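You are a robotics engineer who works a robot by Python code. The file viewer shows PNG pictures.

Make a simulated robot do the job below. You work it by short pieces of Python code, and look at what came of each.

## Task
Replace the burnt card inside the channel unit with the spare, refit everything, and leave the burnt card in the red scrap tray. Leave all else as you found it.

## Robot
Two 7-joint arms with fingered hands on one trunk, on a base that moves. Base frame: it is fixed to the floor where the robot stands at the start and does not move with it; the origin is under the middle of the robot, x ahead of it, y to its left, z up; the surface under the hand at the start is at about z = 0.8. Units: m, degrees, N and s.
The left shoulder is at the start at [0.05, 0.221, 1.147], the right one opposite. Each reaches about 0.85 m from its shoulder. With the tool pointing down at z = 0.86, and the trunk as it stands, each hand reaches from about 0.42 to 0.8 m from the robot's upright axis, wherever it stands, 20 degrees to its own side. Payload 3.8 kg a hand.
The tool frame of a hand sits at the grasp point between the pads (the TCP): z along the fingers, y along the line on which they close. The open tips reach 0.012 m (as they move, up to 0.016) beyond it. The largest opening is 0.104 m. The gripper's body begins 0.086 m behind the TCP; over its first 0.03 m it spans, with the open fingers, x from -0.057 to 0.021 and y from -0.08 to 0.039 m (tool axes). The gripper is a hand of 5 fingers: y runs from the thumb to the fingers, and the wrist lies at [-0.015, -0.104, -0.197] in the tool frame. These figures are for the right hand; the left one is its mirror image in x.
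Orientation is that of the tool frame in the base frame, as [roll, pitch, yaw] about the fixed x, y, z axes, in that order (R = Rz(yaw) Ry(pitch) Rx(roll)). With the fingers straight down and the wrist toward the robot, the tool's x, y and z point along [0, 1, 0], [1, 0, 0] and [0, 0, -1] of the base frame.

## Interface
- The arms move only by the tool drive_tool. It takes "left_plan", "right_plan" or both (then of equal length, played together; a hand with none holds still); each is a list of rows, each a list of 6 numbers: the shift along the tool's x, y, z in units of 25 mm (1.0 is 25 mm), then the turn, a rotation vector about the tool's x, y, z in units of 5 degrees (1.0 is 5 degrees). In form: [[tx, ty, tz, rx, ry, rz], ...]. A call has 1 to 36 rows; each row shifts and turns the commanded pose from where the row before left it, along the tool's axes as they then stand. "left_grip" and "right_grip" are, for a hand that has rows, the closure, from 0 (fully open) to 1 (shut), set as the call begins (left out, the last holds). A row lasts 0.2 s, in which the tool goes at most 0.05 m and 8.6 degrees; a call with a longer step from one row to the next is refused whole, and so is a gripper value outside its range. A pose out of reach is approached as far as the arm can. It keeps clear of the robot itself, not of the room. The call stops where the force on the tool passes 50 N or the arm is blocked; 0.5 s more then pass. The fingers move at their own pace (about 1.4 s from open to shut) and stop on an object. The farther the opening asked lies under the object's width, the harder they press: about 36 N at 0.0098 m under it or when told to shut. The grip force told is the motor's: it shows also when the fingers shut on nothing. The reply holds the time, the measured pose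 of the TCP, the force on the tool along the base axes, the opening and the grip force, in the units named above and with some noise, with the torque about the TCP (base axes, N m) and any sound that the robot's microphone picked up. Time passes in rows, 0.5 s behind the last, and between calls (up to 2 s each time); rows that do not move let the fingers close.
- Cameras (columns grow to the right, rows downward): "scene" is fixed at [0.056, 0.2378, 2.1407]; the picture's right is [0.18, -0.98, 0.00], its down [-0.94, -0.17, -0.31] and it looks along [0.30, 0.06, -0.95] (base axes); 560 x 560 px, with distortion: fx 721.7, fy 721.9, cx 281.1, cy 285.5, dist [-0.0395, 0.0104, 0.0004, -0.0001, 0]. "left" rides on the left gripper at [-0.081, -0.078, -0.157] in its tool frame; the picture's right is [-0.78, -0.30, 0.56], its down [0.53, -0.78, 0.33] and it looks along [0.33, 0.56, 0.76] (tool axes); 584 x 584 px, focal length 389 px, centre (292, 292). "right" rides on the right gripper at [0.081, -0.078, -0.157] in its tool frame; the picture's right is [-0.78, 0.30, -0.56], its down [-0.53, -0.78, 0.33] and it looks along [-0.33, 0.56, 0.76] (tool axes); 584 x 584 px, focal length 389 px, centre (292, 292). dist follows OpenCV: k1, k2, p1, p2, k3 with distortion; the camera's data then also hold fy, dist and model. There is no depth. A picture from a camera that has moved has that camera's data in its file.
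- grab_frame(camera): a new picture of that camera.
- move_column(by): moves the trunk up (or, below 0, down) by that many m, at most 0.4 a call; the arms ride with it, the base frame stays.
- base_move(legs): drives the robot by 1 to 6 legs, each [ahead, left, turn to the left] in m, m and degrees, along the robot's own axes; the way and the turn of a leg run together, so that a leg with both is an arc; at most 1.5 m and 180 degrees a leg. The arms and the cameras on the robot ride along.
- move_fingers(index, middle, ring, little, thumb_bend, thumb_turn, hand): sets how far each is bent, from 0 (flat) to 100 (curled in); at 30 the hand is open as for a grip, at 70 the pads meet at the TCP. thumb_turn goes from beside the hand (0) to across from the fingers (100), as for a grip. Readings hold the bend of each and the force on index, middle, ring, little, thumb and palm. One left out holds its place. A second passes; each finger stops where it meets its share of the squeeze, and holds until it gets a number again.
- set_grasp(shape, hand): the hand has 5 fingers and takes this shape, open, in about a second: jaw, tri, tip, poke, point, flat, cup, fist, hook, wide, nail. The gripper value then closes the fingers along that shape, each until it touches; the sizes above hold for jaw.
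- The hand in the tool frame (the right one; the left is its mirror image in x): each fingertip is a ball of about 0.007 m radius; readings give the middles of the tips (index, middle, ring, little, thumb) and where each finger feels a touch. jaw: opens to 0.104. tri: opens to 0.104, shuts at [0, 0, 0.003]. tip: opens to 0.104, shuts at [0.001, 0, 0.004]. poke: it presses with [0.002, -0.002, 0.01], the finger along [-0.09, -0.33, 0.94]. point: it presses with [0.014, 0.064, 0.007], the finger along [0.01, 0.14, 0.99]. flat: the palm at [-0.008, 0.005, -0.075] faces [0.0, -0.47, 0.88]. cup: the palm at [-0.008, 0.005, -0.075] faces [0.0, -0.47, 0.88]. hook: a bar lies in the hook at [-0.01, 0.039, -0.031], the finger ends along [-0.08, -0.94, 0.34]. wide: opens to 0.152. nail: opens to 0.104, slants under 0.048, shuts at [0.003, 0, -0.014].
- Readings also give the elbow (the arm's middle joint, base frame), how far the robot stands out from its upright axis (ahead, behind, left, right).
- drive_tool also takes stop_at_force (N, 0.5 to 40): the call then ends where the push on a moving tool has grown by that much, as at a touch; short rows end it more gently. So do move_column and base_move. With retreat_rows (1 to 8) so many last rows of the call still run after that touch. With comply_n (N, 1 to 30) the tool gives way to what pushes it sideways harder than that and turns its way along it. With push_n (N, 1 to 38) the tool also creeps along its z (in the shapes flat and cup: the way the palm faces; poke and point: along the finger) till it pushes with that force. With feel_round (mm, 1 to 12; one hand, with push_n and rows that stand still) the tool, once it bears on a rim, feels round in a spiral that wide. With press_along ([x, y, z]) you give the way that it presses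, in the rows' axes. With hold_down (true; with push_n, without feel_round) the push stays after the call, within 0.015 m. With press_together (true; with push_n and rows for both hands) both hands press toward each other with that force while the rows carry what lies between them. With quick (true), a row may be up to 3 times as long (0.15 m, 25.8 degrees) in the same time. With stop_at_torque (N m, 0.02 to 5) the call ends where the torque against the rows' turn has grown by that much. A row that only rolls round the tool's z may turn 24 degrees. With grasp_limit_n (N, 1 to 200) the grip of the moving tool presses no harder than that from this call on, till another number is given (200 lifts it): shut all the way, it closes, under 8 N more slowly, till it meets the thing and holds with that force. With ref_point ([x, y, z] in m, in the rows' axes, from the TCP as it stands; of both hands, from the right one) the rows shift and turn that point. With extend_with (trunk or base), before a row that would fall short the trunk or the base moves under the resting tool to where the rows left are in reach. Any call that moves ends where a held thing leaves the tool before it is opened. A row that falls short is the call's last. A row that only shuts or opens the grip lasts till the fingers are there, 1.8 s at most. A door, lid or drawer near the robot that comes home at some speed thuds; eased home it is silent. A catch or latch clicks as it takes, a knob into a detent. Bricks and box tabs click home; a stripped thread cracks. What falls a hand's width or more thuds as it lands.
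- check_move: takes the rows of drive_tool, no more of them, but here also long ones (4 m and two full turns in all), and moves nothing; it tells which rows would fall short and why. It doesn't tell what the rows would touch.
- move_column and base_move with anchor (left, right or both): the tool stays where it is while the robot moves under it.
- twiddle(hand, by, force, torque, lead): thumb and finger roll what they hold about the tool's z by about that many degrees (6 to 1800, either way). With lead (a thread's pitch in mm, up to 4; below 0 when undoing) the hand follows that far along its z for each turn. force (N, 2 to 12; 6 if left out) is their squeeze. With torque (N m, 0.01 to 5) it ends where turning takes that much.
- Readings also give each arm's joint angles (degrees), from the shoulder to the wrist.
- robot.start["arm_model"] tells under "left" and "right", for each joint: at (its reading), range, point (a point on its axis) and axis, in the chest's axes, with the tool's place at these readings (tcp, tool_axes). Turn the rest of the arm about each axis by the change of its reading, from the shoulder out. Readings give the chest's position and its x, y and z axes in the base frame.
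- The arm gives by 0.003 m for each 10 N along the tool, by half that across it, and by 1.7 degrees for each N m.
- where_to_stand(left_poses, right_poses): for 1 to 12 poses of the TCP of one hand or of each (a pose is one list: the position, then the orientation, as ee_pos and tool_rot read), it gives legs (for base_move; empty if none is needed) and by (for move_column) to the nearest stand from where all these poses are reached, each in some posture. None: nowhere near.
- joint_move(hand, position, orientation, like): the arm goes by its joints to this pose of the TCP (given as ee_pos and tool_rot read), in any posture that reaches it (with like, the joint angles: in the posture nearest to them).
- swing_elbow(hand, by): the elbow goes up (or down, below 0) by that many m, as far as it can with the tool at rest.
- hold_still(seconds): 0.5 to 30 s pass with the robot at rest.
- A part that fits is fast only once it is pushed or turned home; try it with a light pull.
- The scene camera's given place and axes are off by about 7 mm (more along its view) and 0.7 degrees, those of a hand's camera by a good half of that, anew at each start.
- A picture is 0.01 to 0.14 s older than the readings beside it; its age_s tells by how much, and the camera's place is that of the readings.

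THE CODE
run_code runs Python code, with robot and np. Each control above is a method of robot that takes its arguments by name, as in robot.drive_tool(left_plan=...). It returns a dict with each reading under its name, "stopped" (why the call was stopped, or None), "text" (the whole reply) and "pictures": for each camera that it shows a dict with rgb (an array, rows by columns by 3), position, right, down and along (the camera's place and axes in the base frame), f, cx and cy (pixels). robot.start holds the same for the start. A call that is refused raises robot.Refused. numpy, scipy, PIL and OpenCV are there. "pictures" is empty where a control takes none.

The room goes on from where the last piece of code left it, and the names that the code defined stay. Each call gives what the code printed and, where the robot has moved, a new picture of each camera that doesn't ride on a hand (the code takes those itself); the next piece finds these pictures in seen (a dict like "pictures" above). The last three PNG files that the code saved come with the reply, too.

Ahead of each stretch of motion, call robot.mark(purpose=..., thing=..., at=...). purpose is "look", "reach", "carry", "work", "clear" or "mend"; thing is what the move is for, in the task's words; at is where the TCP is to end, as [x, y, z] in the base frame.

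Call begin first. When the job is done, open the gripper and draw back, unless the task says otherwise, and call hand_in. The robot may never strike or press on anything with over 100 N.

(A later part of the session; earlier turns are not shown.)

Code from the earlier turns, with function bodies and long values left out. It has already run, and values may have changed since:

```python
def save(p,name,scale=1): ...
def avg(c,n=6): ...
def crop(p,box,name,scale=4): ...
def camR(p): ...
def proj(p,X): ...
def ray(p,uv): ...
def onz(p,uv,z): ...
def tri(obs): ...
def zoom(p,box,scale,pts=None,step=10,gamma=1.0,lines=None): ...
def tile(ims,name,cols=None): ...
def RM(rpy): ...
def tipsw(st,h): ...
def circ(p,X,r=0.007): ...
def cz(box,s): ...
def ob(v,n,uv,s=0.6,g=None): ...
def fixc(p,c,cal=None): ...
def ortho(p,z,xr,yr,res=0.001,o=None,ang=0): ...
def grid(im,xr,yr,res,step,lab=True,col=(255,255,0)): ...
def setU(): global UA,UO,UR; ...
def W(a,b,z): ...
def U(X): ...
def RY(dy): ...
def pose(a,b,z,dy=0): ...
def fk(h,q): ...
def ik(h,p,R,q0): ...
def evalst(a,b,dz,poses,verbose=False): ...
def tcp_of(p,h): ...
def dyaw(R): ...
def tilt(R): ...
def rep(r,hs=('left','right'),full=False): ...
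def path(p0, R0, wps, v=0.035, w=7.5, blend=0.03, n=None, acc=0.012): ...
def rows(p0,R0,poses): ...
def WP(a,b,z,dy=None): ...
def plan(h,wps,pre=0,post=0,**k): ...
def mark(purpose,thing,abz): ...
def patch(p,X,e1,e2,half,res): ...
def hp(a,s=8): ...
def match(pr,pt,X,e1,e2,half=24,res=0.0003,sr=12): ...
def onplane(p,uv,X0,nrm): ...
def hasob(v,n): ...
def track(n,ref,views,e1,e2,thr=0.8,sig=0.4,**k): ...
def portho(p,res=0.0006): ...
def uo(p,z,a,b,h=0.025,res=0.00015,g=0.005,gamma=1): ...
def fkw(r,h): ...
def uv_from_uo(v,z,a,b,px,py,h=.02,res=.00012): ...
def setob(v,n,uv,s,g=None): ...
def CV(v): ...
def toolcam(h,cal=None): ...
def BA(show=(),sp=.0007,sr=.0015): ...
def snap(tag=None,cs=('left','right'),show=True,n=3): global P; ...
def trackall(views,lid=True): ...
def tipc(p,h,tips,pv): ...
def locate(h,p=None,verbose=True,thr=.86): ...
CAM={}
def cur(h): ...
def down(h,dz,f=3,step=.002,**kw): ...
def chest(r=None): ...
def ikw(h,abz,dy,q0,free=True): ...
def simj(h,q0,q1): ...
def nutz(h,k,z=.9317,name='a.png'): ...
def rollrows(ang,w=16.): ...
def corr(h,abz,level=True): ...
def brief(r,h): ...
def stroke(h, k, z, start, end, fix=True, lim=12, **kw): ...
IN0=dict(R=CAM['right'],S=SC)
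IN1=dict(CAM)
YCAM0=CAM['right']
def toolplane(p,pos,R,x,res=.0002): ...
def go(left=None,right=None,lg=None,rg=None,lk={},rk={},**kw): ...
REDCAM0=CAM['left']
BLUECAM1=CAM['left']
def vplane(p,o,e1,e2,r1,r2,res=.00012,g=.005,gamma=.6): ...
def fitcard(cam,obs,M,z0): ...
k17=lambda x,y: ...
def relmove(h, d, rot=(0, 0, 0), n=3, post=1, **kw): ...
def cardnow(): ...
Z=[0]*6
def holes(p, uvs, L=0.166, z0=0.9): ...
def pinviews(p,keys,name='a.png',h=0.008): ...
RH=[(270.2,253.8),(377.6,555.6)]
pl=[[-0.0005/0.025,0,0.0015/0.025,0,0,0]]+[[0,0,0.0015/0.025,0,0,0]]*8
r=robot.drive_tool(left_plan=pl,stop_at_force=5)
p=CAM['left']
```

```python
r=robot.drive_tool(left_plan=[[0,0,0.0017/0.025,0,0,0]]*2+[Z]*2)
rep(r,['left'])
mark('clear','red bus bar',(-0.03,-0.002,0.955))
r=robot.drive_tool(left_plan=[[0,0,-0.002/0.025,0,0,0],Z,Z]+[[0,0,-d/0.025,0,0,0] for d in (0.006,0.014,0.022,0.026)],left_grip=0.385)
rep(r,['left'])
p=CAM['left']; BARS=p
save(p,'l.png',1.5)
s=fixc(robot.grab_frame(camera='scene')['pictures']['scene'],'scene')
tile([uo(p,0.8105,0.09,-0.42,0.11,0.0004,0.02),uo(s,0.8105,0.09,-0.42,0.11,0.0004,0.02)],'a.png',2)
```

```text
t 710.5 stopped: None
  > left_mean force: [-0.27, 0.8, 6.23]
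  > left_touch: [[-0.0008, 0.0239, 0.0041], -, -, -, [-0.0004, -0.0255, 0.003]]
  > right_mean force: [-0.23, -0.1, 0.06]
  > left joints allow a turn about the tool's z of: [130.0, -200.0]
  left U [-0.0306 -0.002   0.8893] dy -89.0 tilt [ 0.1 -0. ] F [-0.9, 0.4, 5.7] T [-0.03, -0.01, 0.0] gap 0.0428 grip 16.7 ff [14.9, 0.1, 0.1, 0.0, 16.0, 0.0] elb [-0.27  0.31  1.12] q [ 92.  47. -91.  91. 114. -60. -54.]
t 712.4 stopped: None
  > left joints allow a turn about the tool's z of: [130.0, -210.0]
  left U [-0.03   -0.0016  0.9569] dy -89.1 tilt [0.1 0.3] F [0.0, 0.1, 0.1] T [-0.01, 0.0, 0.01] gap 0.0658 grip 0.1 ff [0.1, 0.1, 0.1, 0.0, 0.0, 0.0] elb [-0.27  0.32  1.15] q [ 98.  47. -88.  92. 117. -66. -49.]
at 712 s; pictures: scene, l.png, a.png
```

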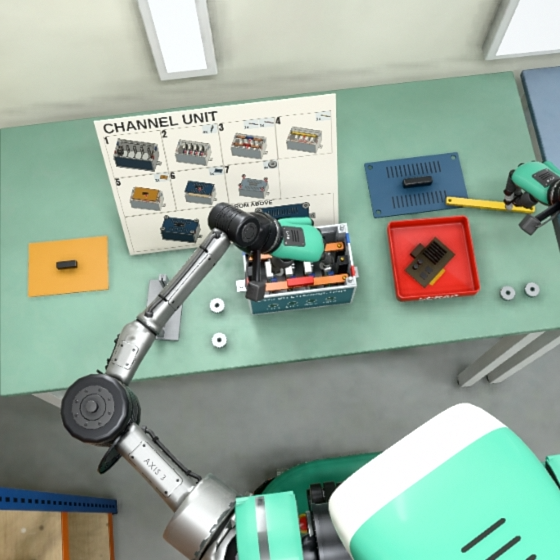

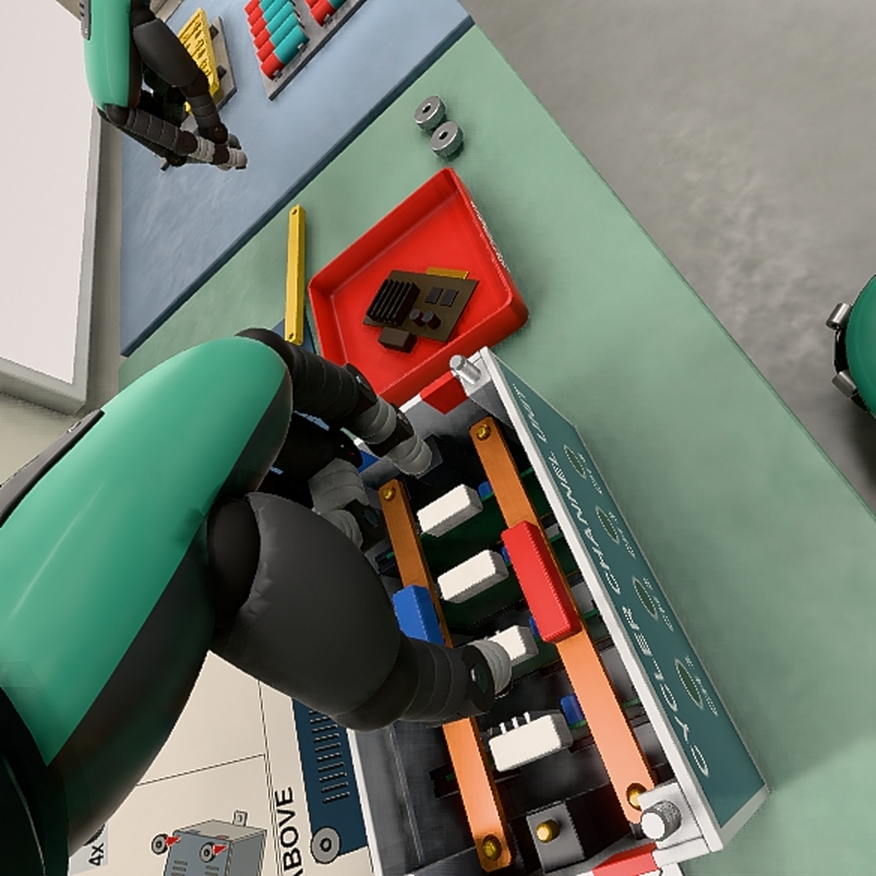

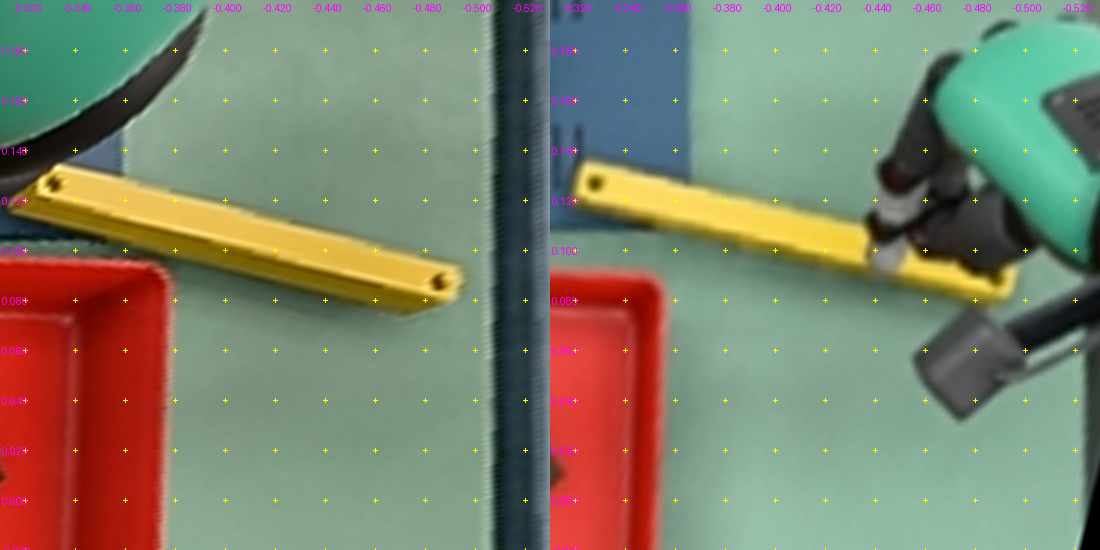

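```python
mark('reach','yellow bar',(0.1075,-0.4085,0.806))
r=robot.set_grasp(shape='nail',hand='right')
print(r['right_fingertips'],r['right_finger_gap'])
r=go(left=[WP(0.02,0.1,0.965,-90),WP(0.078,0.215,0.955,-90)],right=[WP(0.1,-0.409,0.885,-9),WP(0.1075,-0.4085,0.845,-13.6)],rg=0.68,lk=dict(post=2),rk=dict(post=2))
print(r['right_fingertips'],r['right_finger_gap'])
p=CAM['right']
save(p,'r.png',1.5); save(CAM['left'],'l.png',1.5)
tile([uo(p,0.811,0.1075,-0.4085,0.11,0.0004,0.02),uo(p,0.811,0.1075,-0.4085,0.035,0.000127,0.005)],'a.png',2)
```

```text
[[0.0005, 0.0557, 0.0034], [-0.0087, -0.0052, -0.0447], [-0.025, -0.0059, -0.0574], [-0.0361, -0.0084, -0.0635], [-0.0008, -0.0558, 0.002]] 0.0918
t 717.1 stopped: None
  > left_mean force: [0.32, 0.41, -0.24]
  > right_mean force: [-0.37, 0.17, 0.23]
  > left joints allow a turn about the tool's z of: [0.0, -220.0]
  > right joints allow a turn about the tool's z of: [90.0, -30.0]
  left U [0.0754 0.2145 0.9539] dy -90.2 tilt [-0.1  0. ] F [0.5, 0.9, 0.5] T [0.0, -0.01, 0.0] gap 0.0658 grip 0.1 ff [0.0, 0.0, 0.0, 0.1, 0.0, 0.0] elb [-0.23  0.26  1.14] q [ 97.  35. -85.  30. 123. -94. -93.]
  right U [ 0.106  -0.4076  0.8444] dy -13.7 tilt [-0.2  0.1] F [-0.5, 1.3, 1.5] T [-0.03, -0.02, -0.02] gap 0.0339 grip 0.0 ff [0.0, 0.1, 0.1, 0.0, 0.0, 0.0] elb [-0.29 -0.53  1.11] q [  90.   52.  -96.   81. -124.   53. -123.]
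[[0.0017, 0.0249, -0.0147], [-0.0091, -0.0044, -0.0466], [-0.0256, -0.0071, -0.0549], [-0.0377, -0.0095, -0.0622], [0.0023, -0.024, -0.015]] 0.0339
at 717 s; pictures: scene, r.png, l.png, a.png
```

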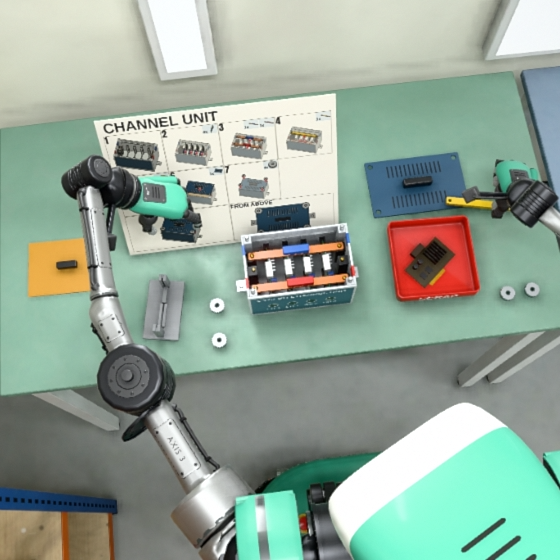

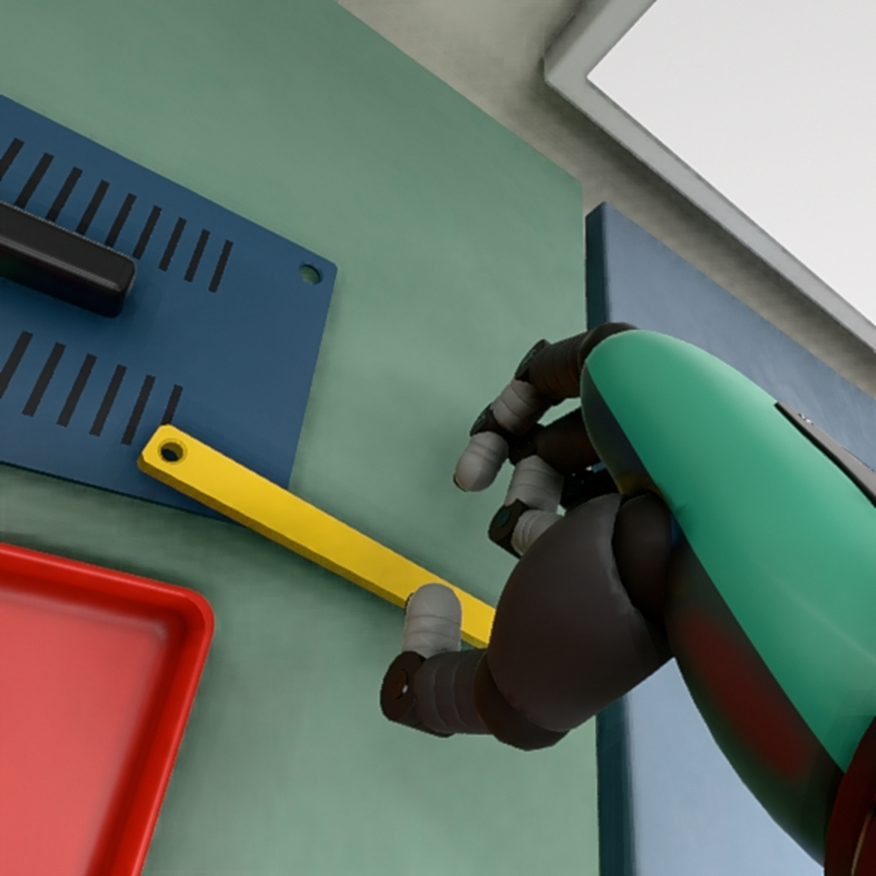

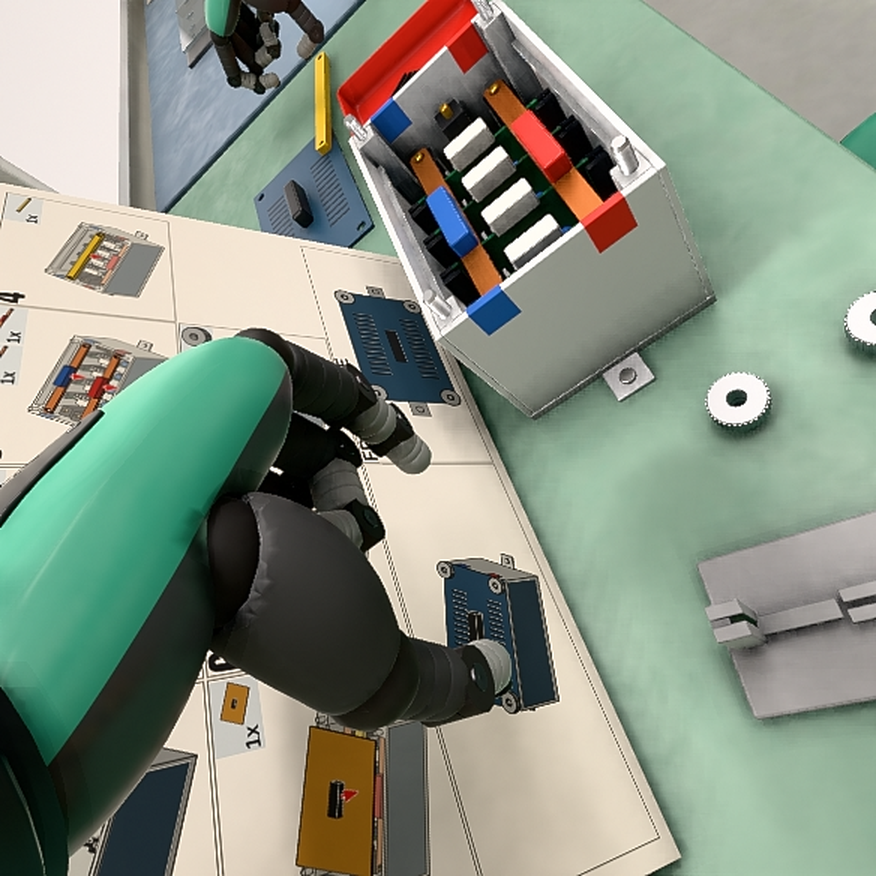

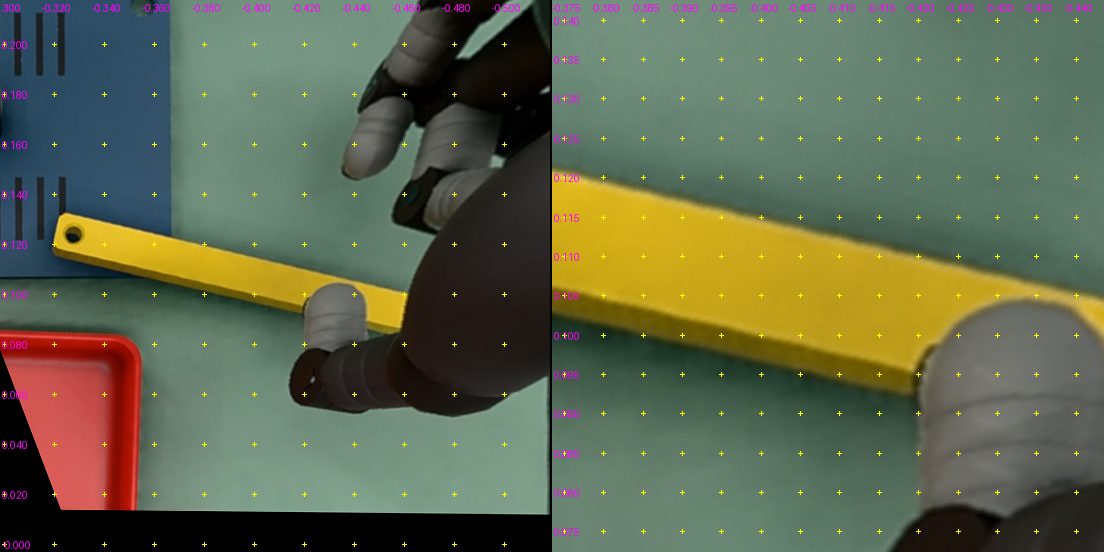

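```python
p=avg('right',4); q=CAM['right']; q2=dict(q); q2['rgb']=p['rgb']; p=q2
import cv2
def prof(p,z,b,a0,a1):
    aa=np.arange(a0,a1,0.00025)
    uv=np.array([proj(p,W(a,b,z)) for a in aa],dtype=np.float32).reshape(-1,2)
    im=np.asarray(p['rgb']).astype(np.float32)
    v=cv2.remap(im,uv[:,0].reshape(-1,1),uv[:,1].reshape(-1,1),cv2.INTER_CUBIC)[:,0,:]
    g=np.gradient(v[:,0]); 
    idx=[i for i in range(1,len(g)-1) if abs(g[i])>3 and abs(g[i])>=abs(g[i-1]) and abs(g[i])>abs(g[i+1])]
    return [(round(aa[i],4),round(float(g[i]))) for i in idx]
for b in (-0.335,-0.35,-0.37,-0.39,-0.41,-0.452):
    zz=0.809+(b+0.496)*0.0222
    ac=0.107+(b+0.4085)*0.24
    print(b,round(zz,4),prof(p,zz,b,ac-0.016,ac+0.014))
tile([zoom(p,(85,270,215,370),8)],'a.png',1)
```

```text
-0.335 0.8126 [(np.float64(0.1114), 25), (np.float64(0.1146), 44), (np.float64(0.1296), -52)]
-0.35 0.8122 [(np.float64(0.106), -9), (np.float64(0.108), 25), (np.float64(0.1113), 33), (np.float64(0.126), -51)]
-0.37 0.8118 [(np.float64(0.1037), 20), (np.float64(0.1067), 33), (np.float64(0.1215), -40)]
-0.39 0.8114 [(np.float64(0.0989), 19), (np.float64(0.1022), 28), (np.float64(0.1172), -34)]
-0.41 0.8109 [(np.float64(0.0944), 17), (np.float64(0.0976), 24), (np.float64(0.1126), -31)]
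-0.452 0.81 [(np.float64(0.0848), 18), (np.float64(0.0881), 25), (np.float64(0.1031), -33)]
at 717 s; pictures: a.png
```

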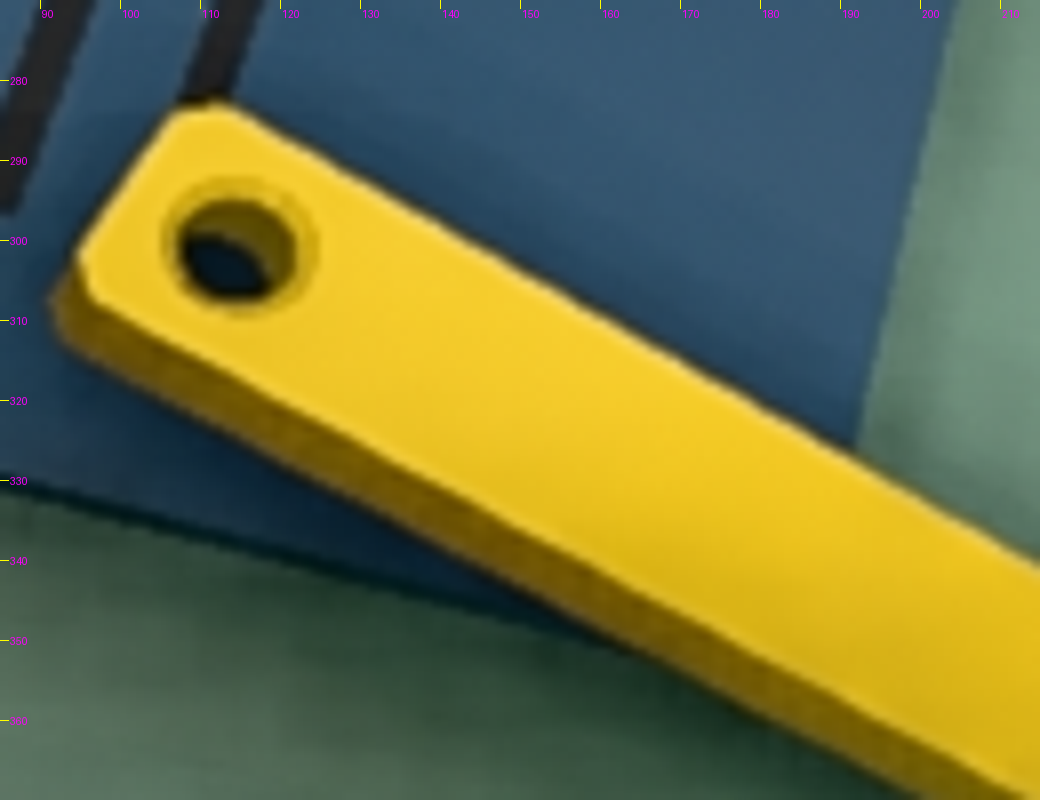

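```python
G=dict(globals())
names=[]
for k,v in G.items():
    if isinstance(v,dict) and 'rgb' in v: names.append(k)
    elif isinstance(v,(list,tuple)) and len(v) and isinstance(v[0],dict) and 'rgb' in v[0]: names.append(k+'[%d]'%len(v))
    elif isinstance(v,dict) and len(v) and all(isinstance(x,dict) and 'rgb' in x for x in v.values()): names.append(k+str(list(v.keys())))
    elif isinstance(v,dict) and 'pictures' in v and v['pictures']: names.append(k+'.pictures@'+str(v.get('clock')))
print(names)
import os,time
print(sorted([(f,int(os.path.getmtime(f))%100000) for f in os.listdir('.') if f.endswith('.png')],key=lambda x:x[1]))
```

```text
["seen['scene']", "P['right', 'scene', 'left']", "P0['scene', 'left', 'right']", 'S', 'L', 'Rr', 'st.pictures@0.0', 'Sc', 'Lc', 'Rc', 'p', 'ps[3]', "P1['scene', 'left', 'right']", "CAM['left', 'right']", 's', 'SPV[6]', 'q', 'RV[2]', 'LIDCAM0', 'SC', 'SHEET0[2]', 'SHCAM0', "IN0['R', 'S']", "IN1['left', 'right']", 'YCAM0', 'YV[4]', 'REDCAM0', 'REDCAM1', 'REDCAM2', 'INV[3]', 'BLUECAM0', 'BLUECAM1', 'BLUECAM2', 'CARDCAM0', 'CARDCAM1', 'CARDCAM2', 'vs[6]', 'SPCAM0', 'SPCAM1', 'SPCAM2', 'camf', 'SPCAM3', 'p_prev', 'BARS', 'q2']
[('left.png', 42612), ('right.png', 42613), ('c.png', 43903), ('s.png', 45581), ('b.png', 46159), ('r.png', 46286), ('l.png', 46287), ('a.png', 46307)]
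at 717 s; pictures: none, as the robot has not moved
```

```python
ims=[uo(YCAM0,0.894,0,0.078,0.016,0.00007,0.05),uo(IN0['R'],0.894,0,0.078,0.016,0.00007,0.05),uo(IN1['left'],0.894,0,0.078,0.016,0.00007,0.05),
uo(IN1['right'],0.894,0,-0.078,0.016,0.00007,0.05),uo(p,0.8128,0.1225,-0.332,0.016,0.00007,0.05),uo(BLUECAM1,0.9,0.032,0.078,0.016,0.00007,0.05)]
tile(ims,'a.png',3)
save(YCAM0,'r.png',1.5)
save(IN1['left'],'l.png',1.5)
```

```text
at 717 s; pictures: a.png, r.png, l.png
```

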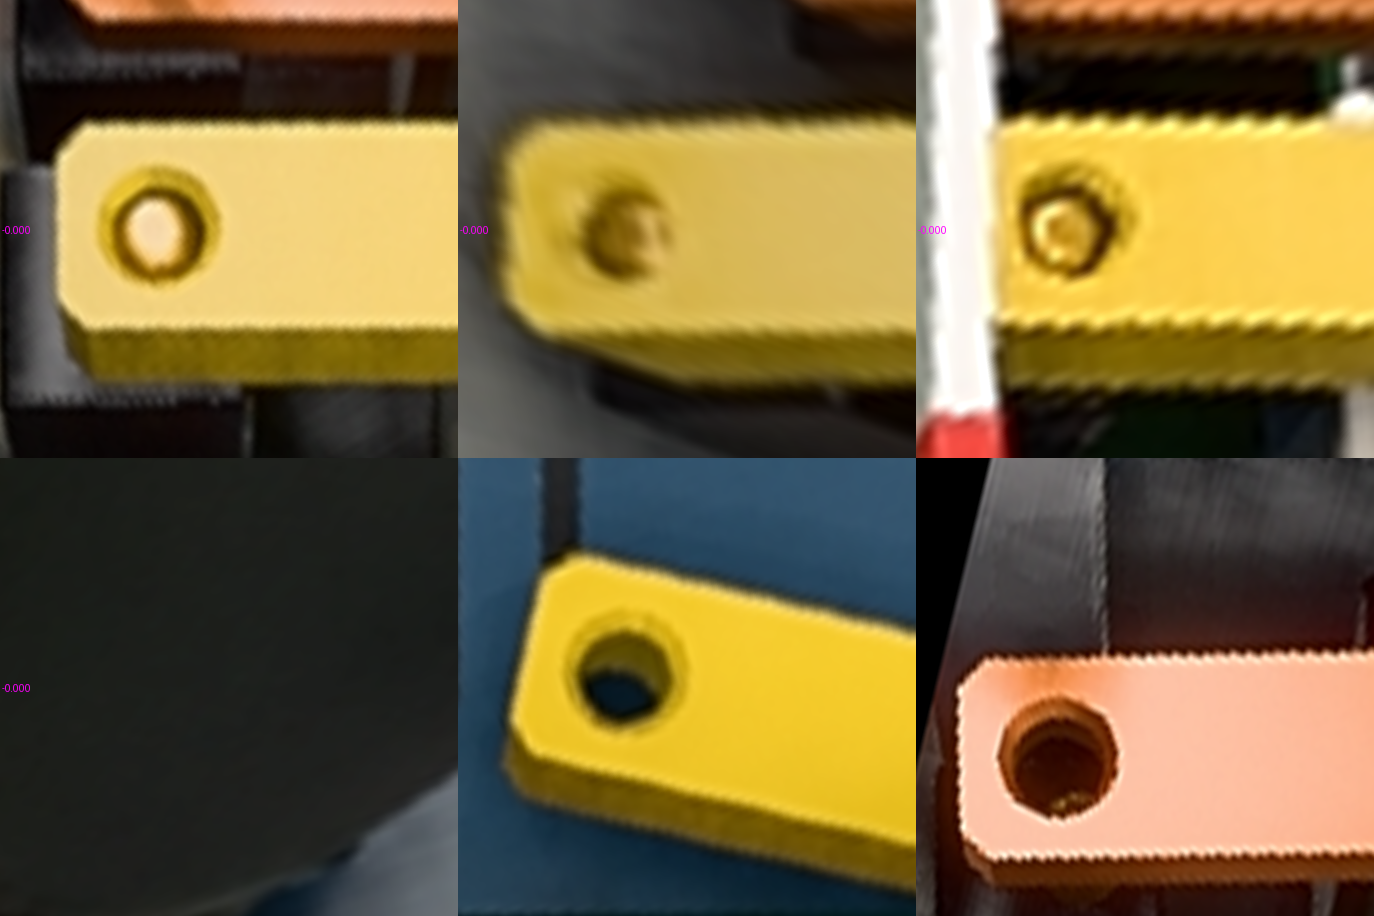

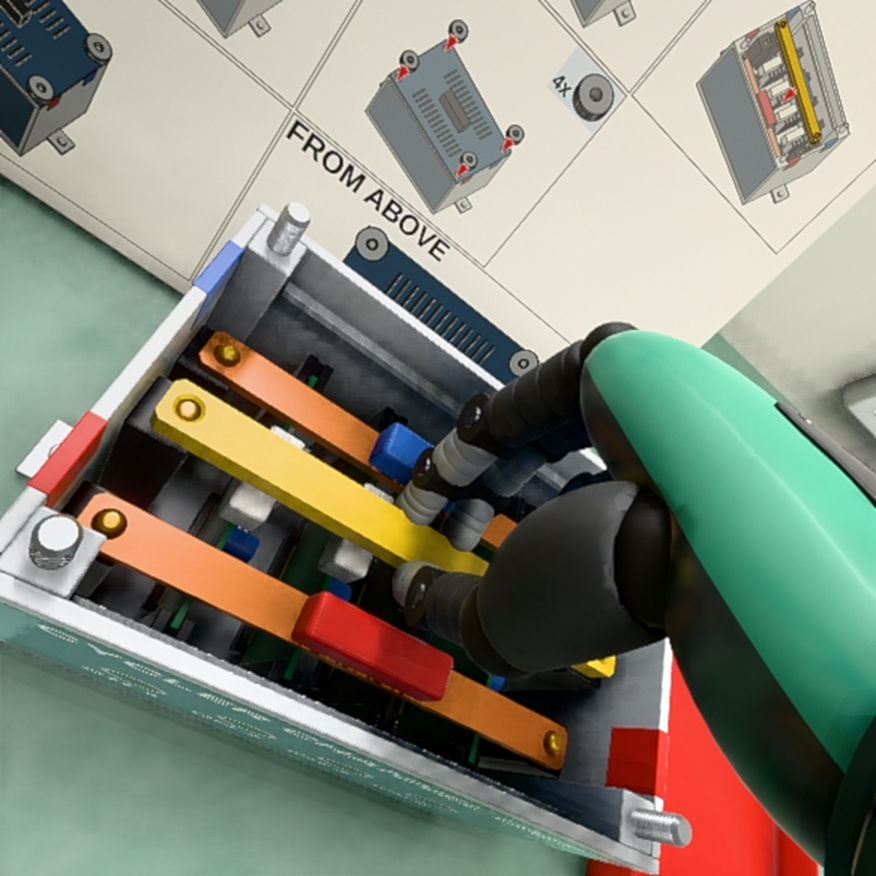

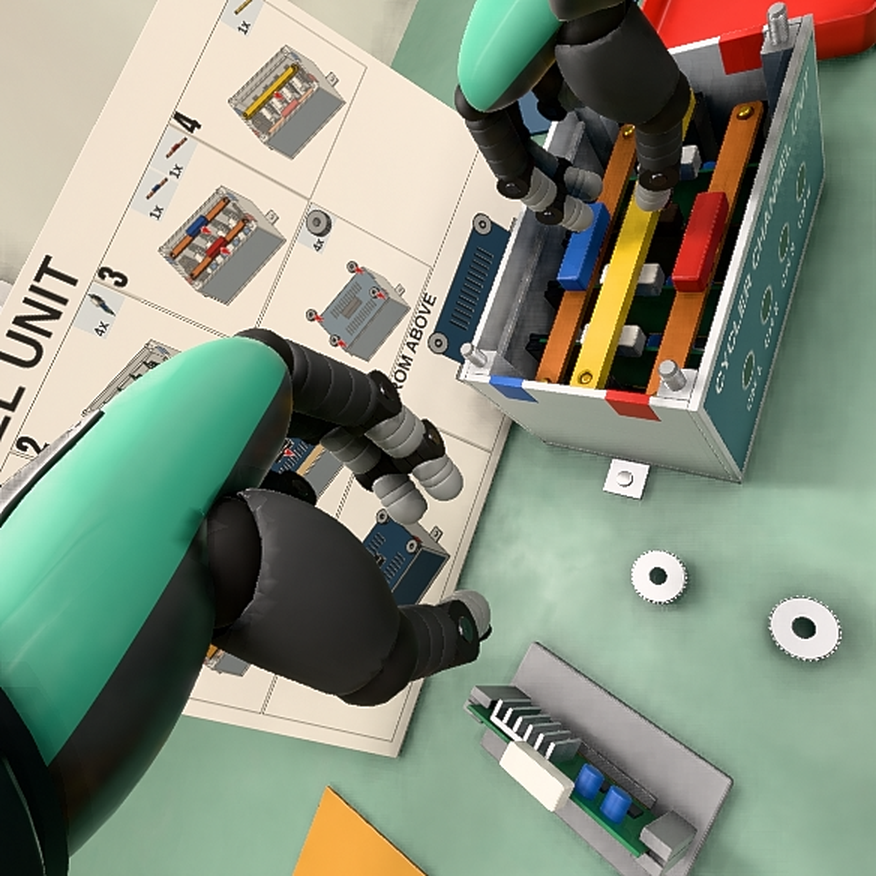

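```python
mark('reach','yellow bar',(0.1044,-0.4107,0.794))
r=go(right=[WP(0.1044,-0.4107,0.825,-12.8),WP(0.1044,-0.4107,0.8,-12.8)],rg=0.75,rk=dict(post=2))
print(r['right_fingertips'],r['right_finger_gap'])
p=CAM['right']
save(p,'r.png',1.5)
for b in (-0.335,-0.37,-0.39):
    zz=0.809+(b+0.496)*0.0222
    ac=0.107+(b+0.4085)*0.24
    print(b,round(zz,4),prof(p,zz,b,ac-0.016,ac+0.014))
pp,RR=cur('right')
print([U(pp+RR@np.array(r['right_fingertips'][i])) for i in (0,4)])
tile([zoom(robot.grab_frame(camera='left')['pictures']['left'],(130,0,270,120),7)],'a.png',1)
```

```text
t 718.4 stopped: None
  > left_mean force: [0.12, 0.09, -0.16]
  > right_mean force: [-0.01, -0.15, -0.2]
  > right joints allow a turn about the tool's z of: [80.0, -20.0]
  right U [ 0.1066 -0.4099  0.8003] dy -12.9 tilt [-0.  -0.4] F [0.7, -0.1, 0.6] T [0.03, -0.01, -0.02] gap 0.0256 grip 0.0 ff [0.0, 0.1, 0.0, 0.1, 0.1, 0.1] elb [-0.29 -0.53  1.1 ] q [  86.   50.  -97.   78. -127.   48. -121.]
[[0.0014, 0.0209, -0.0126], [-0.0091, -0.0044, -0.0466], [-0.0256, -0.0071, -0.0549], [-0.0356, -0.0081, -0.062], [0.0009, -0.0216, -0.0149]] 0.0256
-0.335 0.8126 [(np.float64(0.1114), 34), (np.float64(0.1141), 4), (np.float64(0.1156), 37), (np.float64(0.1164), -4), (np.float64(0.1294), 3), (np.float64(0.1304), -58)]
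-0.37 0.8118 [(np.float64(0.1035), 24), (np.float64(0.1055), 4), (np.float64(0.1077), 34), (np.float64(0.1225), -43), (np.float64(0.1247), 3)]
-0.39 0.8114 [(np.float64(0.0967), -3), (np.float64(0.0989), 23), (np.float64(0.1032), 38), (np.float64(0.1179), -40)]
[array([ 0.1273, -0.4131,  0.8129]), array([ 0.0858, -0.4041,  0.8152])]
at 718 s; pictures: scene, r.png, a.png
```

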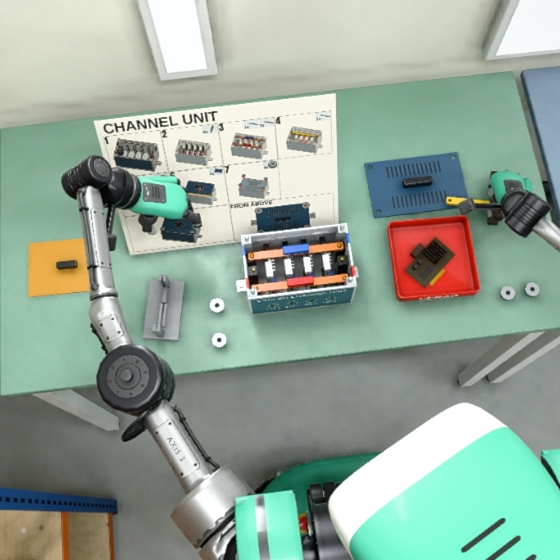

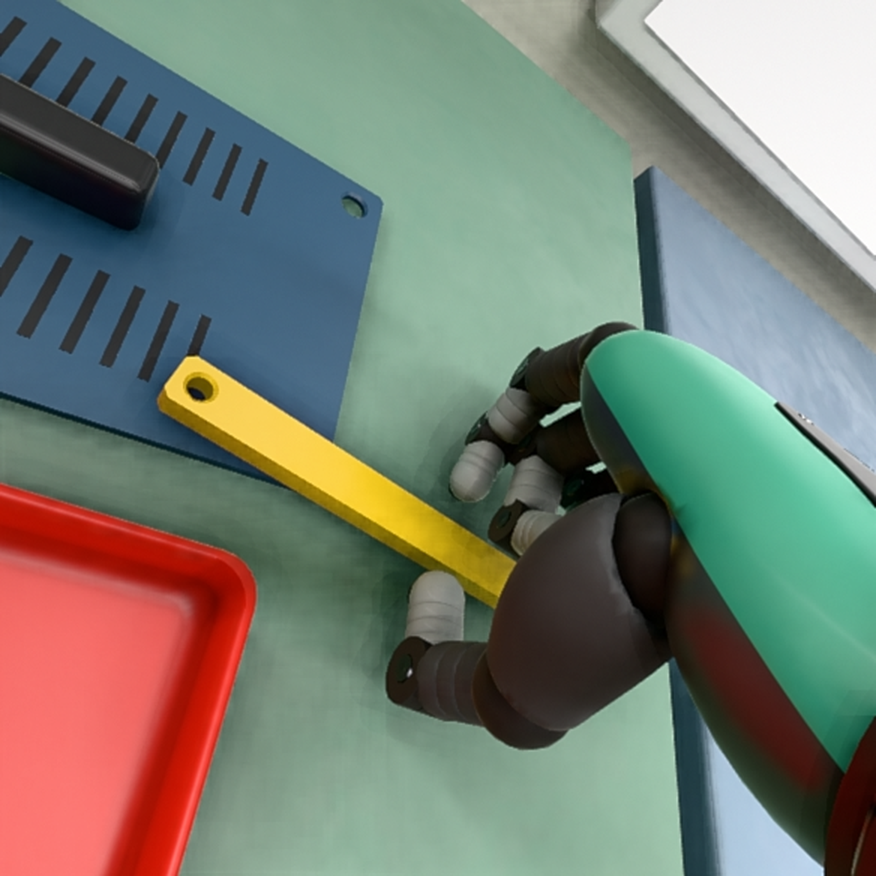

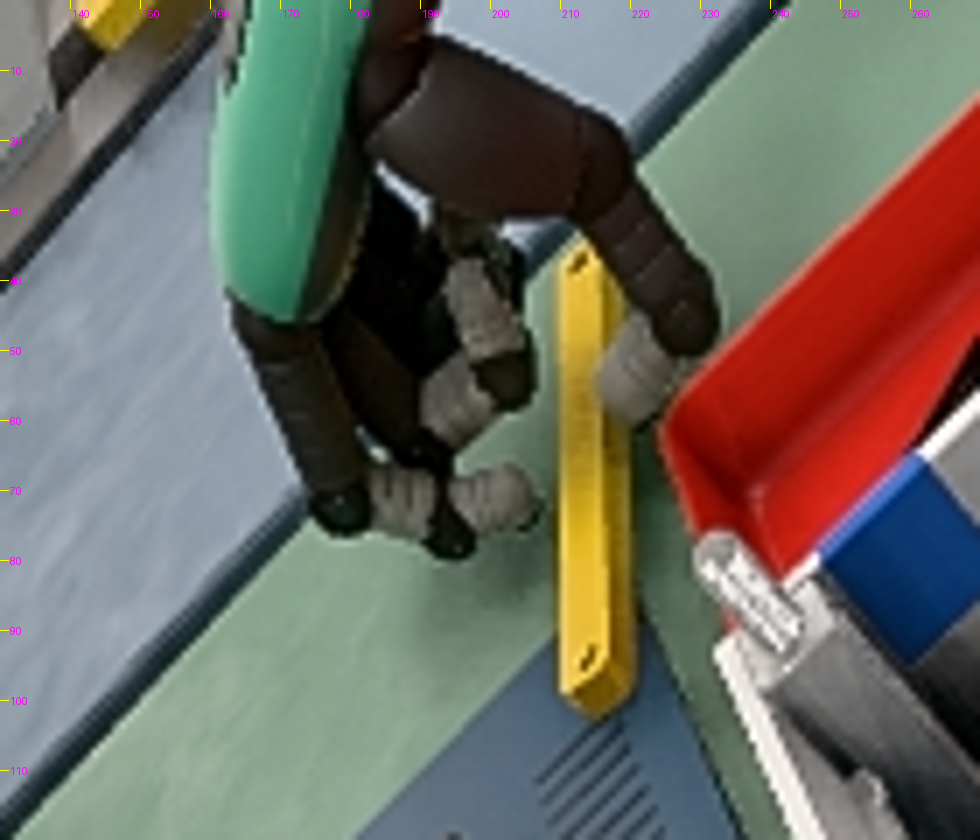

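```python
r=robot.drive_tool(right_plan=[Z]*6,push_n=3)
rep(r,['right']);print(r['right_fingertips'])
if r['right_contact_force'][2]>1.5:
    r=robot.drive_tool(right_plan=[Z]*4,right_grip=1,grasp_limit_n=6,push_n=3)
    rep(r,['right']);print(r['right_fingertips'])
p=CAM['right']
save(p,'r.png',1.5)
tile([zoom(robot.grab_frame(camera='left')['pictures']['left'],(130,0,270,120),7)],'a.png',1)
```

```text
t 719.9 stopped: None
  > left_mean force: [0.24, 0.12, -0.1]
  > right_mean force: [-0.18, -0.18, -0.02]
  > right joints allow a turn about the tool's z of: [80.0, -20.0]
  right U [ 0.1065 -0.4109  0.7951] dy -12.9 tilt [-0.  -0.4] F [0.4, -0.2, -0.9] T [0.04, 0.02, 0.02] gap 0.026 grip 0.1 ff [0.0, 0.1, 0.0, 0.0, 0.0, 0.0] elb [-0.28 -0.53  1.1 ] q [  86.   49.  -97.   77. -128.   48. -121.]
[[0.0025, 0.0209, -0.0139], [-0.0091, -0.0044, -0.0466], [-0.0256, -0.0071, -0.0549], [-0.0356, -0.0081, -0.062], [0.0009, -0.0216, -0.0149]]
at 720 s; pictures: scene, r.png, a.png
```

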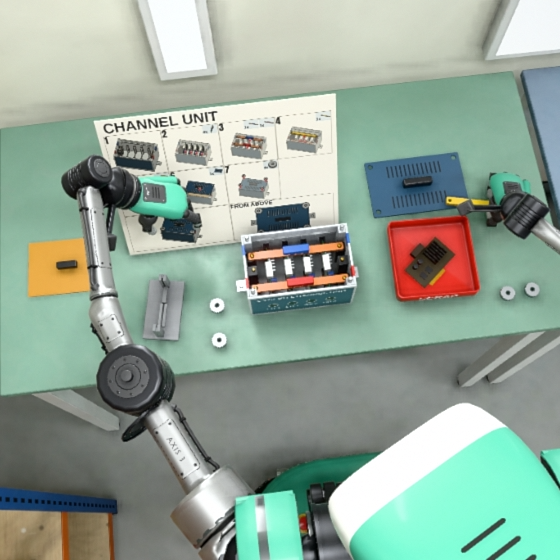

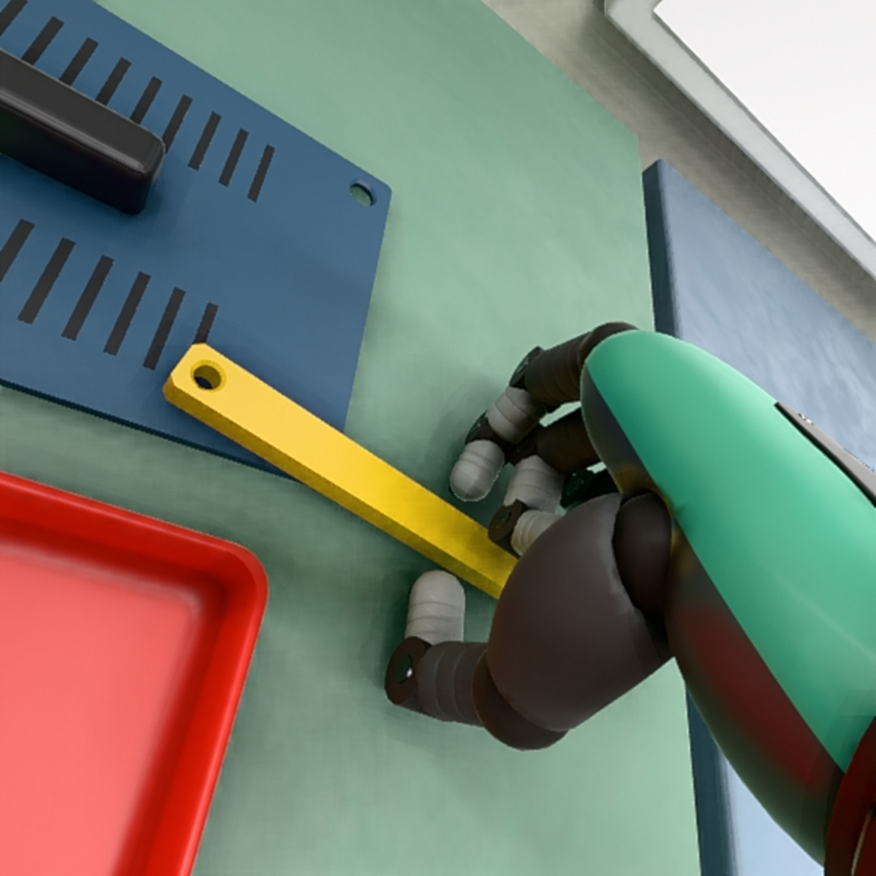

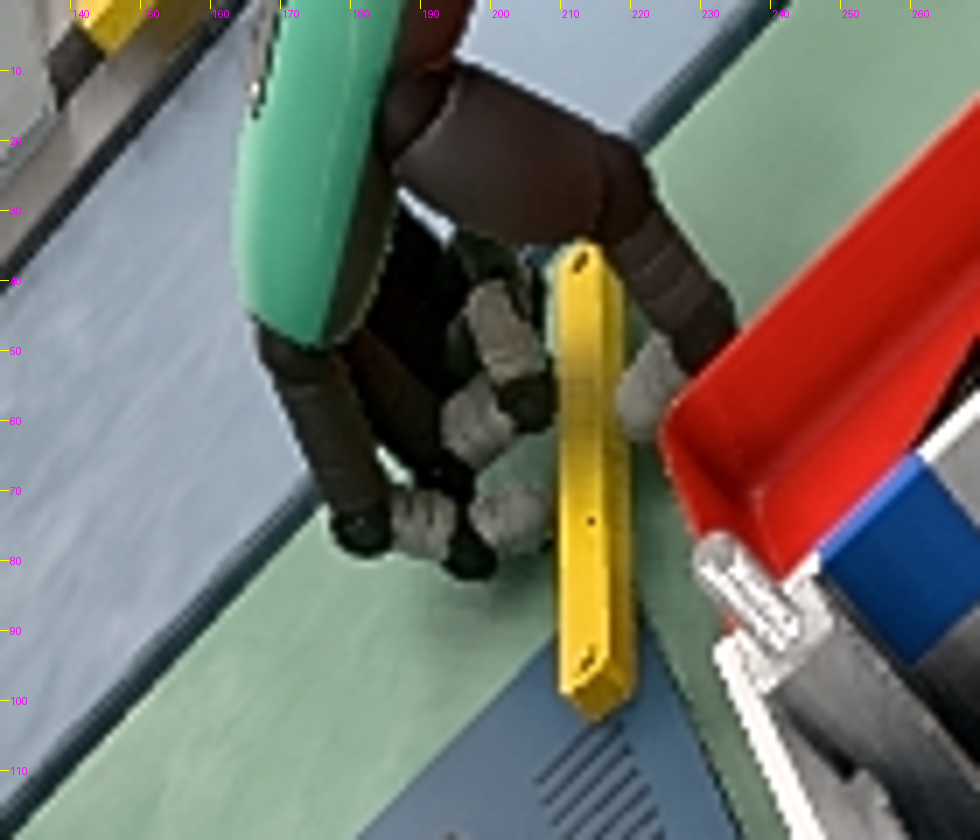

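```python
r=robot.drive_tool(right_plan=[Z]*6,push_n=3)
rep(r,['right']);print(r['right_fingertips'])
if r['right_contact_force'][2]>1.0 or r['right_mean force'][2]>1.0:
    r=robot.drive_tool(right_plan=[Z]*4,right_grip=1,grasp_limit_n=6,push_n=3)
    rep(r,['right']);print(r['right_fingertips'])
p=CAM['right']
save(p,'r.png',1.5)
```

```text
t 721.4 stopped: None
  > left_mean force: [0.05, -0.18, -0.23]
  > right_mean force: [0.44, -0.44, 2.75]
  > right_touch: [[0.0054, 0.016, -0.0071], -, -, -, [0.0019, -0.0209, -0.0073]]
  > right joints allow a turn about the tool's z of: [80.0, -20.0]
  right U [ 0.1064 -0.4093  0.7926] dy -12.9 tilt [ 0.1 -0.3] F [1.0, -0.4, 3.5] T [0.01, 0.02, -0.02] gap 0.0266 grip 0.0 ff [3.2, 0.0, 0.0, 0.1, 0.4, 0.0] elb [-0.28 -0.53  1.1 ] q [  85.   49.  -97.   77. -128.   47. -121.]
[[0.0025, 0.0209, -0.0139], [-0.0091, -0.0044, -0.0466], [-0.0256, -0.0071, -0.0549], [-0.0356, -0.0081, -0.062], [0.0009, -0.0216, -0.0149]]
t 723.4 stopped: None
  > left_mean force: [-0.11, 0.22, 0.2]
  > right_mean force: [0.67, -0.02, 3.0]
  > right_touch: [[0.0052, 0.0083, -0.0133], -, -, -, [0.0033, -0.0083, -0.0157]]
  > right joints allow a turn about the tool's z of: [80.0, -20.0]
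  right U [ 0.1058 -0.4091  0.7925] dy -12.9 tilt [ 0.1 -0.3] F [-0.2, -0.7, 2.4] T [0.03, -0.04, 0.02] gap 0.0101 grip 6.2 ff [8.4, 0.0, 0.0, 0.0, 5.5, 0.0] elb [-0.29 -0.52  1.1 ] q [  85.   49.  -97.   77. -128.   48. -121.]
[[0.0043, 0.0112, -0.0139], [-0.0088, -0.0041, -0.0553], [-0.0249, -0.0073, -0.0622], [-0.0362, -0.0083, -0.0675], [0.0027, -0.013, -0.0156]]
at 723 s; pictures: scene, r.png
```

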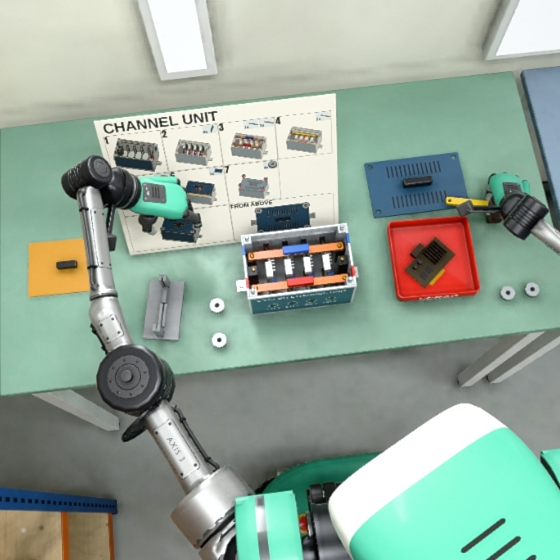

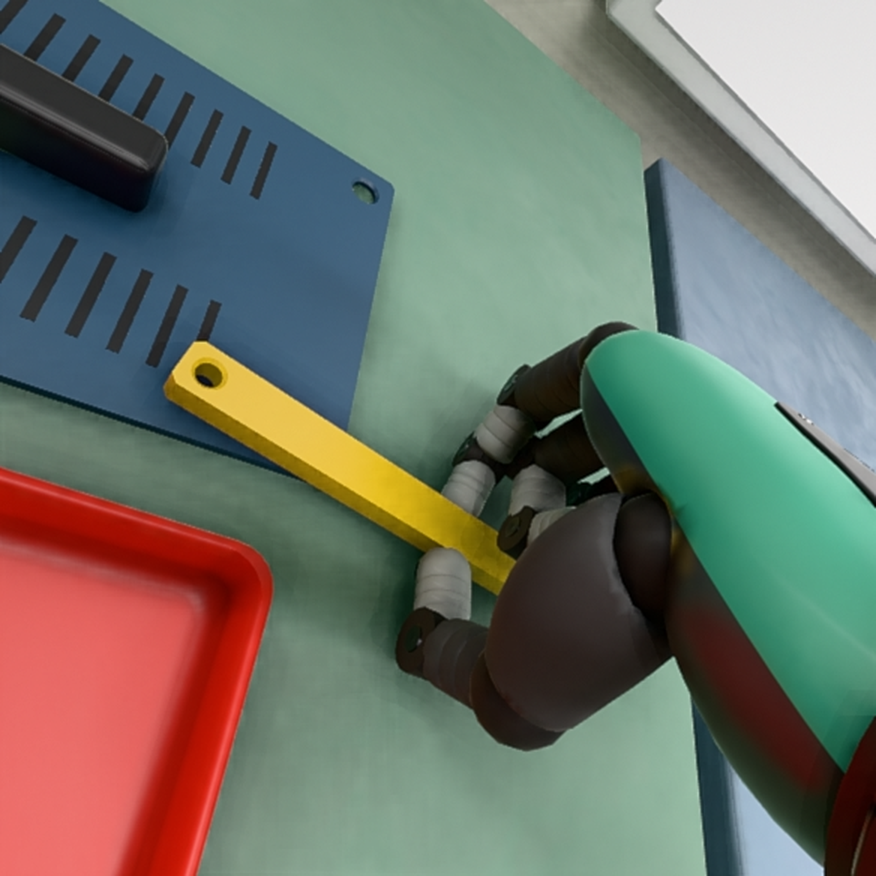

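```python
YG0=CAM['right']
mark('carry','yellow bar',(0,-0.003,0.876))
r=robot.drive_tool(right_plan=[[0,0,-d/0.025,0,0,0] for d in (0.004,0.008,0.008,0.008,0.008)]+[Z])
rep(r,['right']);print(r['right_fingertips'])
p=CAM['right']
tile([zoom(YG0,(90,210,370,430),3),zoom(p,(90,210,370,430),3)],'a.png',2)
tile([zoom(robot.grab_frame(camera='left')['pictures']['left'],(110,0,270,120),6)],'b.png',1)
```

```text
t 724.8 stopped: None
  > right_touch: [[0.0038, 0.0063, -0.014], -, -, -, [0.0029, -0.0083, -0.015]]
  > right joints allow a turn about the tool's z of: [90.0, -20.0]
  right U [ 0.1063 -0.4102  0.8289] dy -12.9 tilt [-0.1 -0.4] F [0.3, 0.5, 0.6] T [0.01, 0.0, -0.03] gap 0.0099 grip 5.5 ff [5.2, 0.0, 0.1, 0.0, 5.3, 0.1] elb [-0.29 -0.53  1.11] q [  88.   51.  -96.   80. -126.   51. -123.]
[[0.0043, 0.0112, -0.0139], [-0.0093, -0.0021, -0.0594], [-0.0251, -0.0053, -0.0649], [-0.0374, -0.0064, -0.0714], [0.0034, -0.0144, -0.0157]]
at 725 s; pictures: scene, a.png, b.png
```

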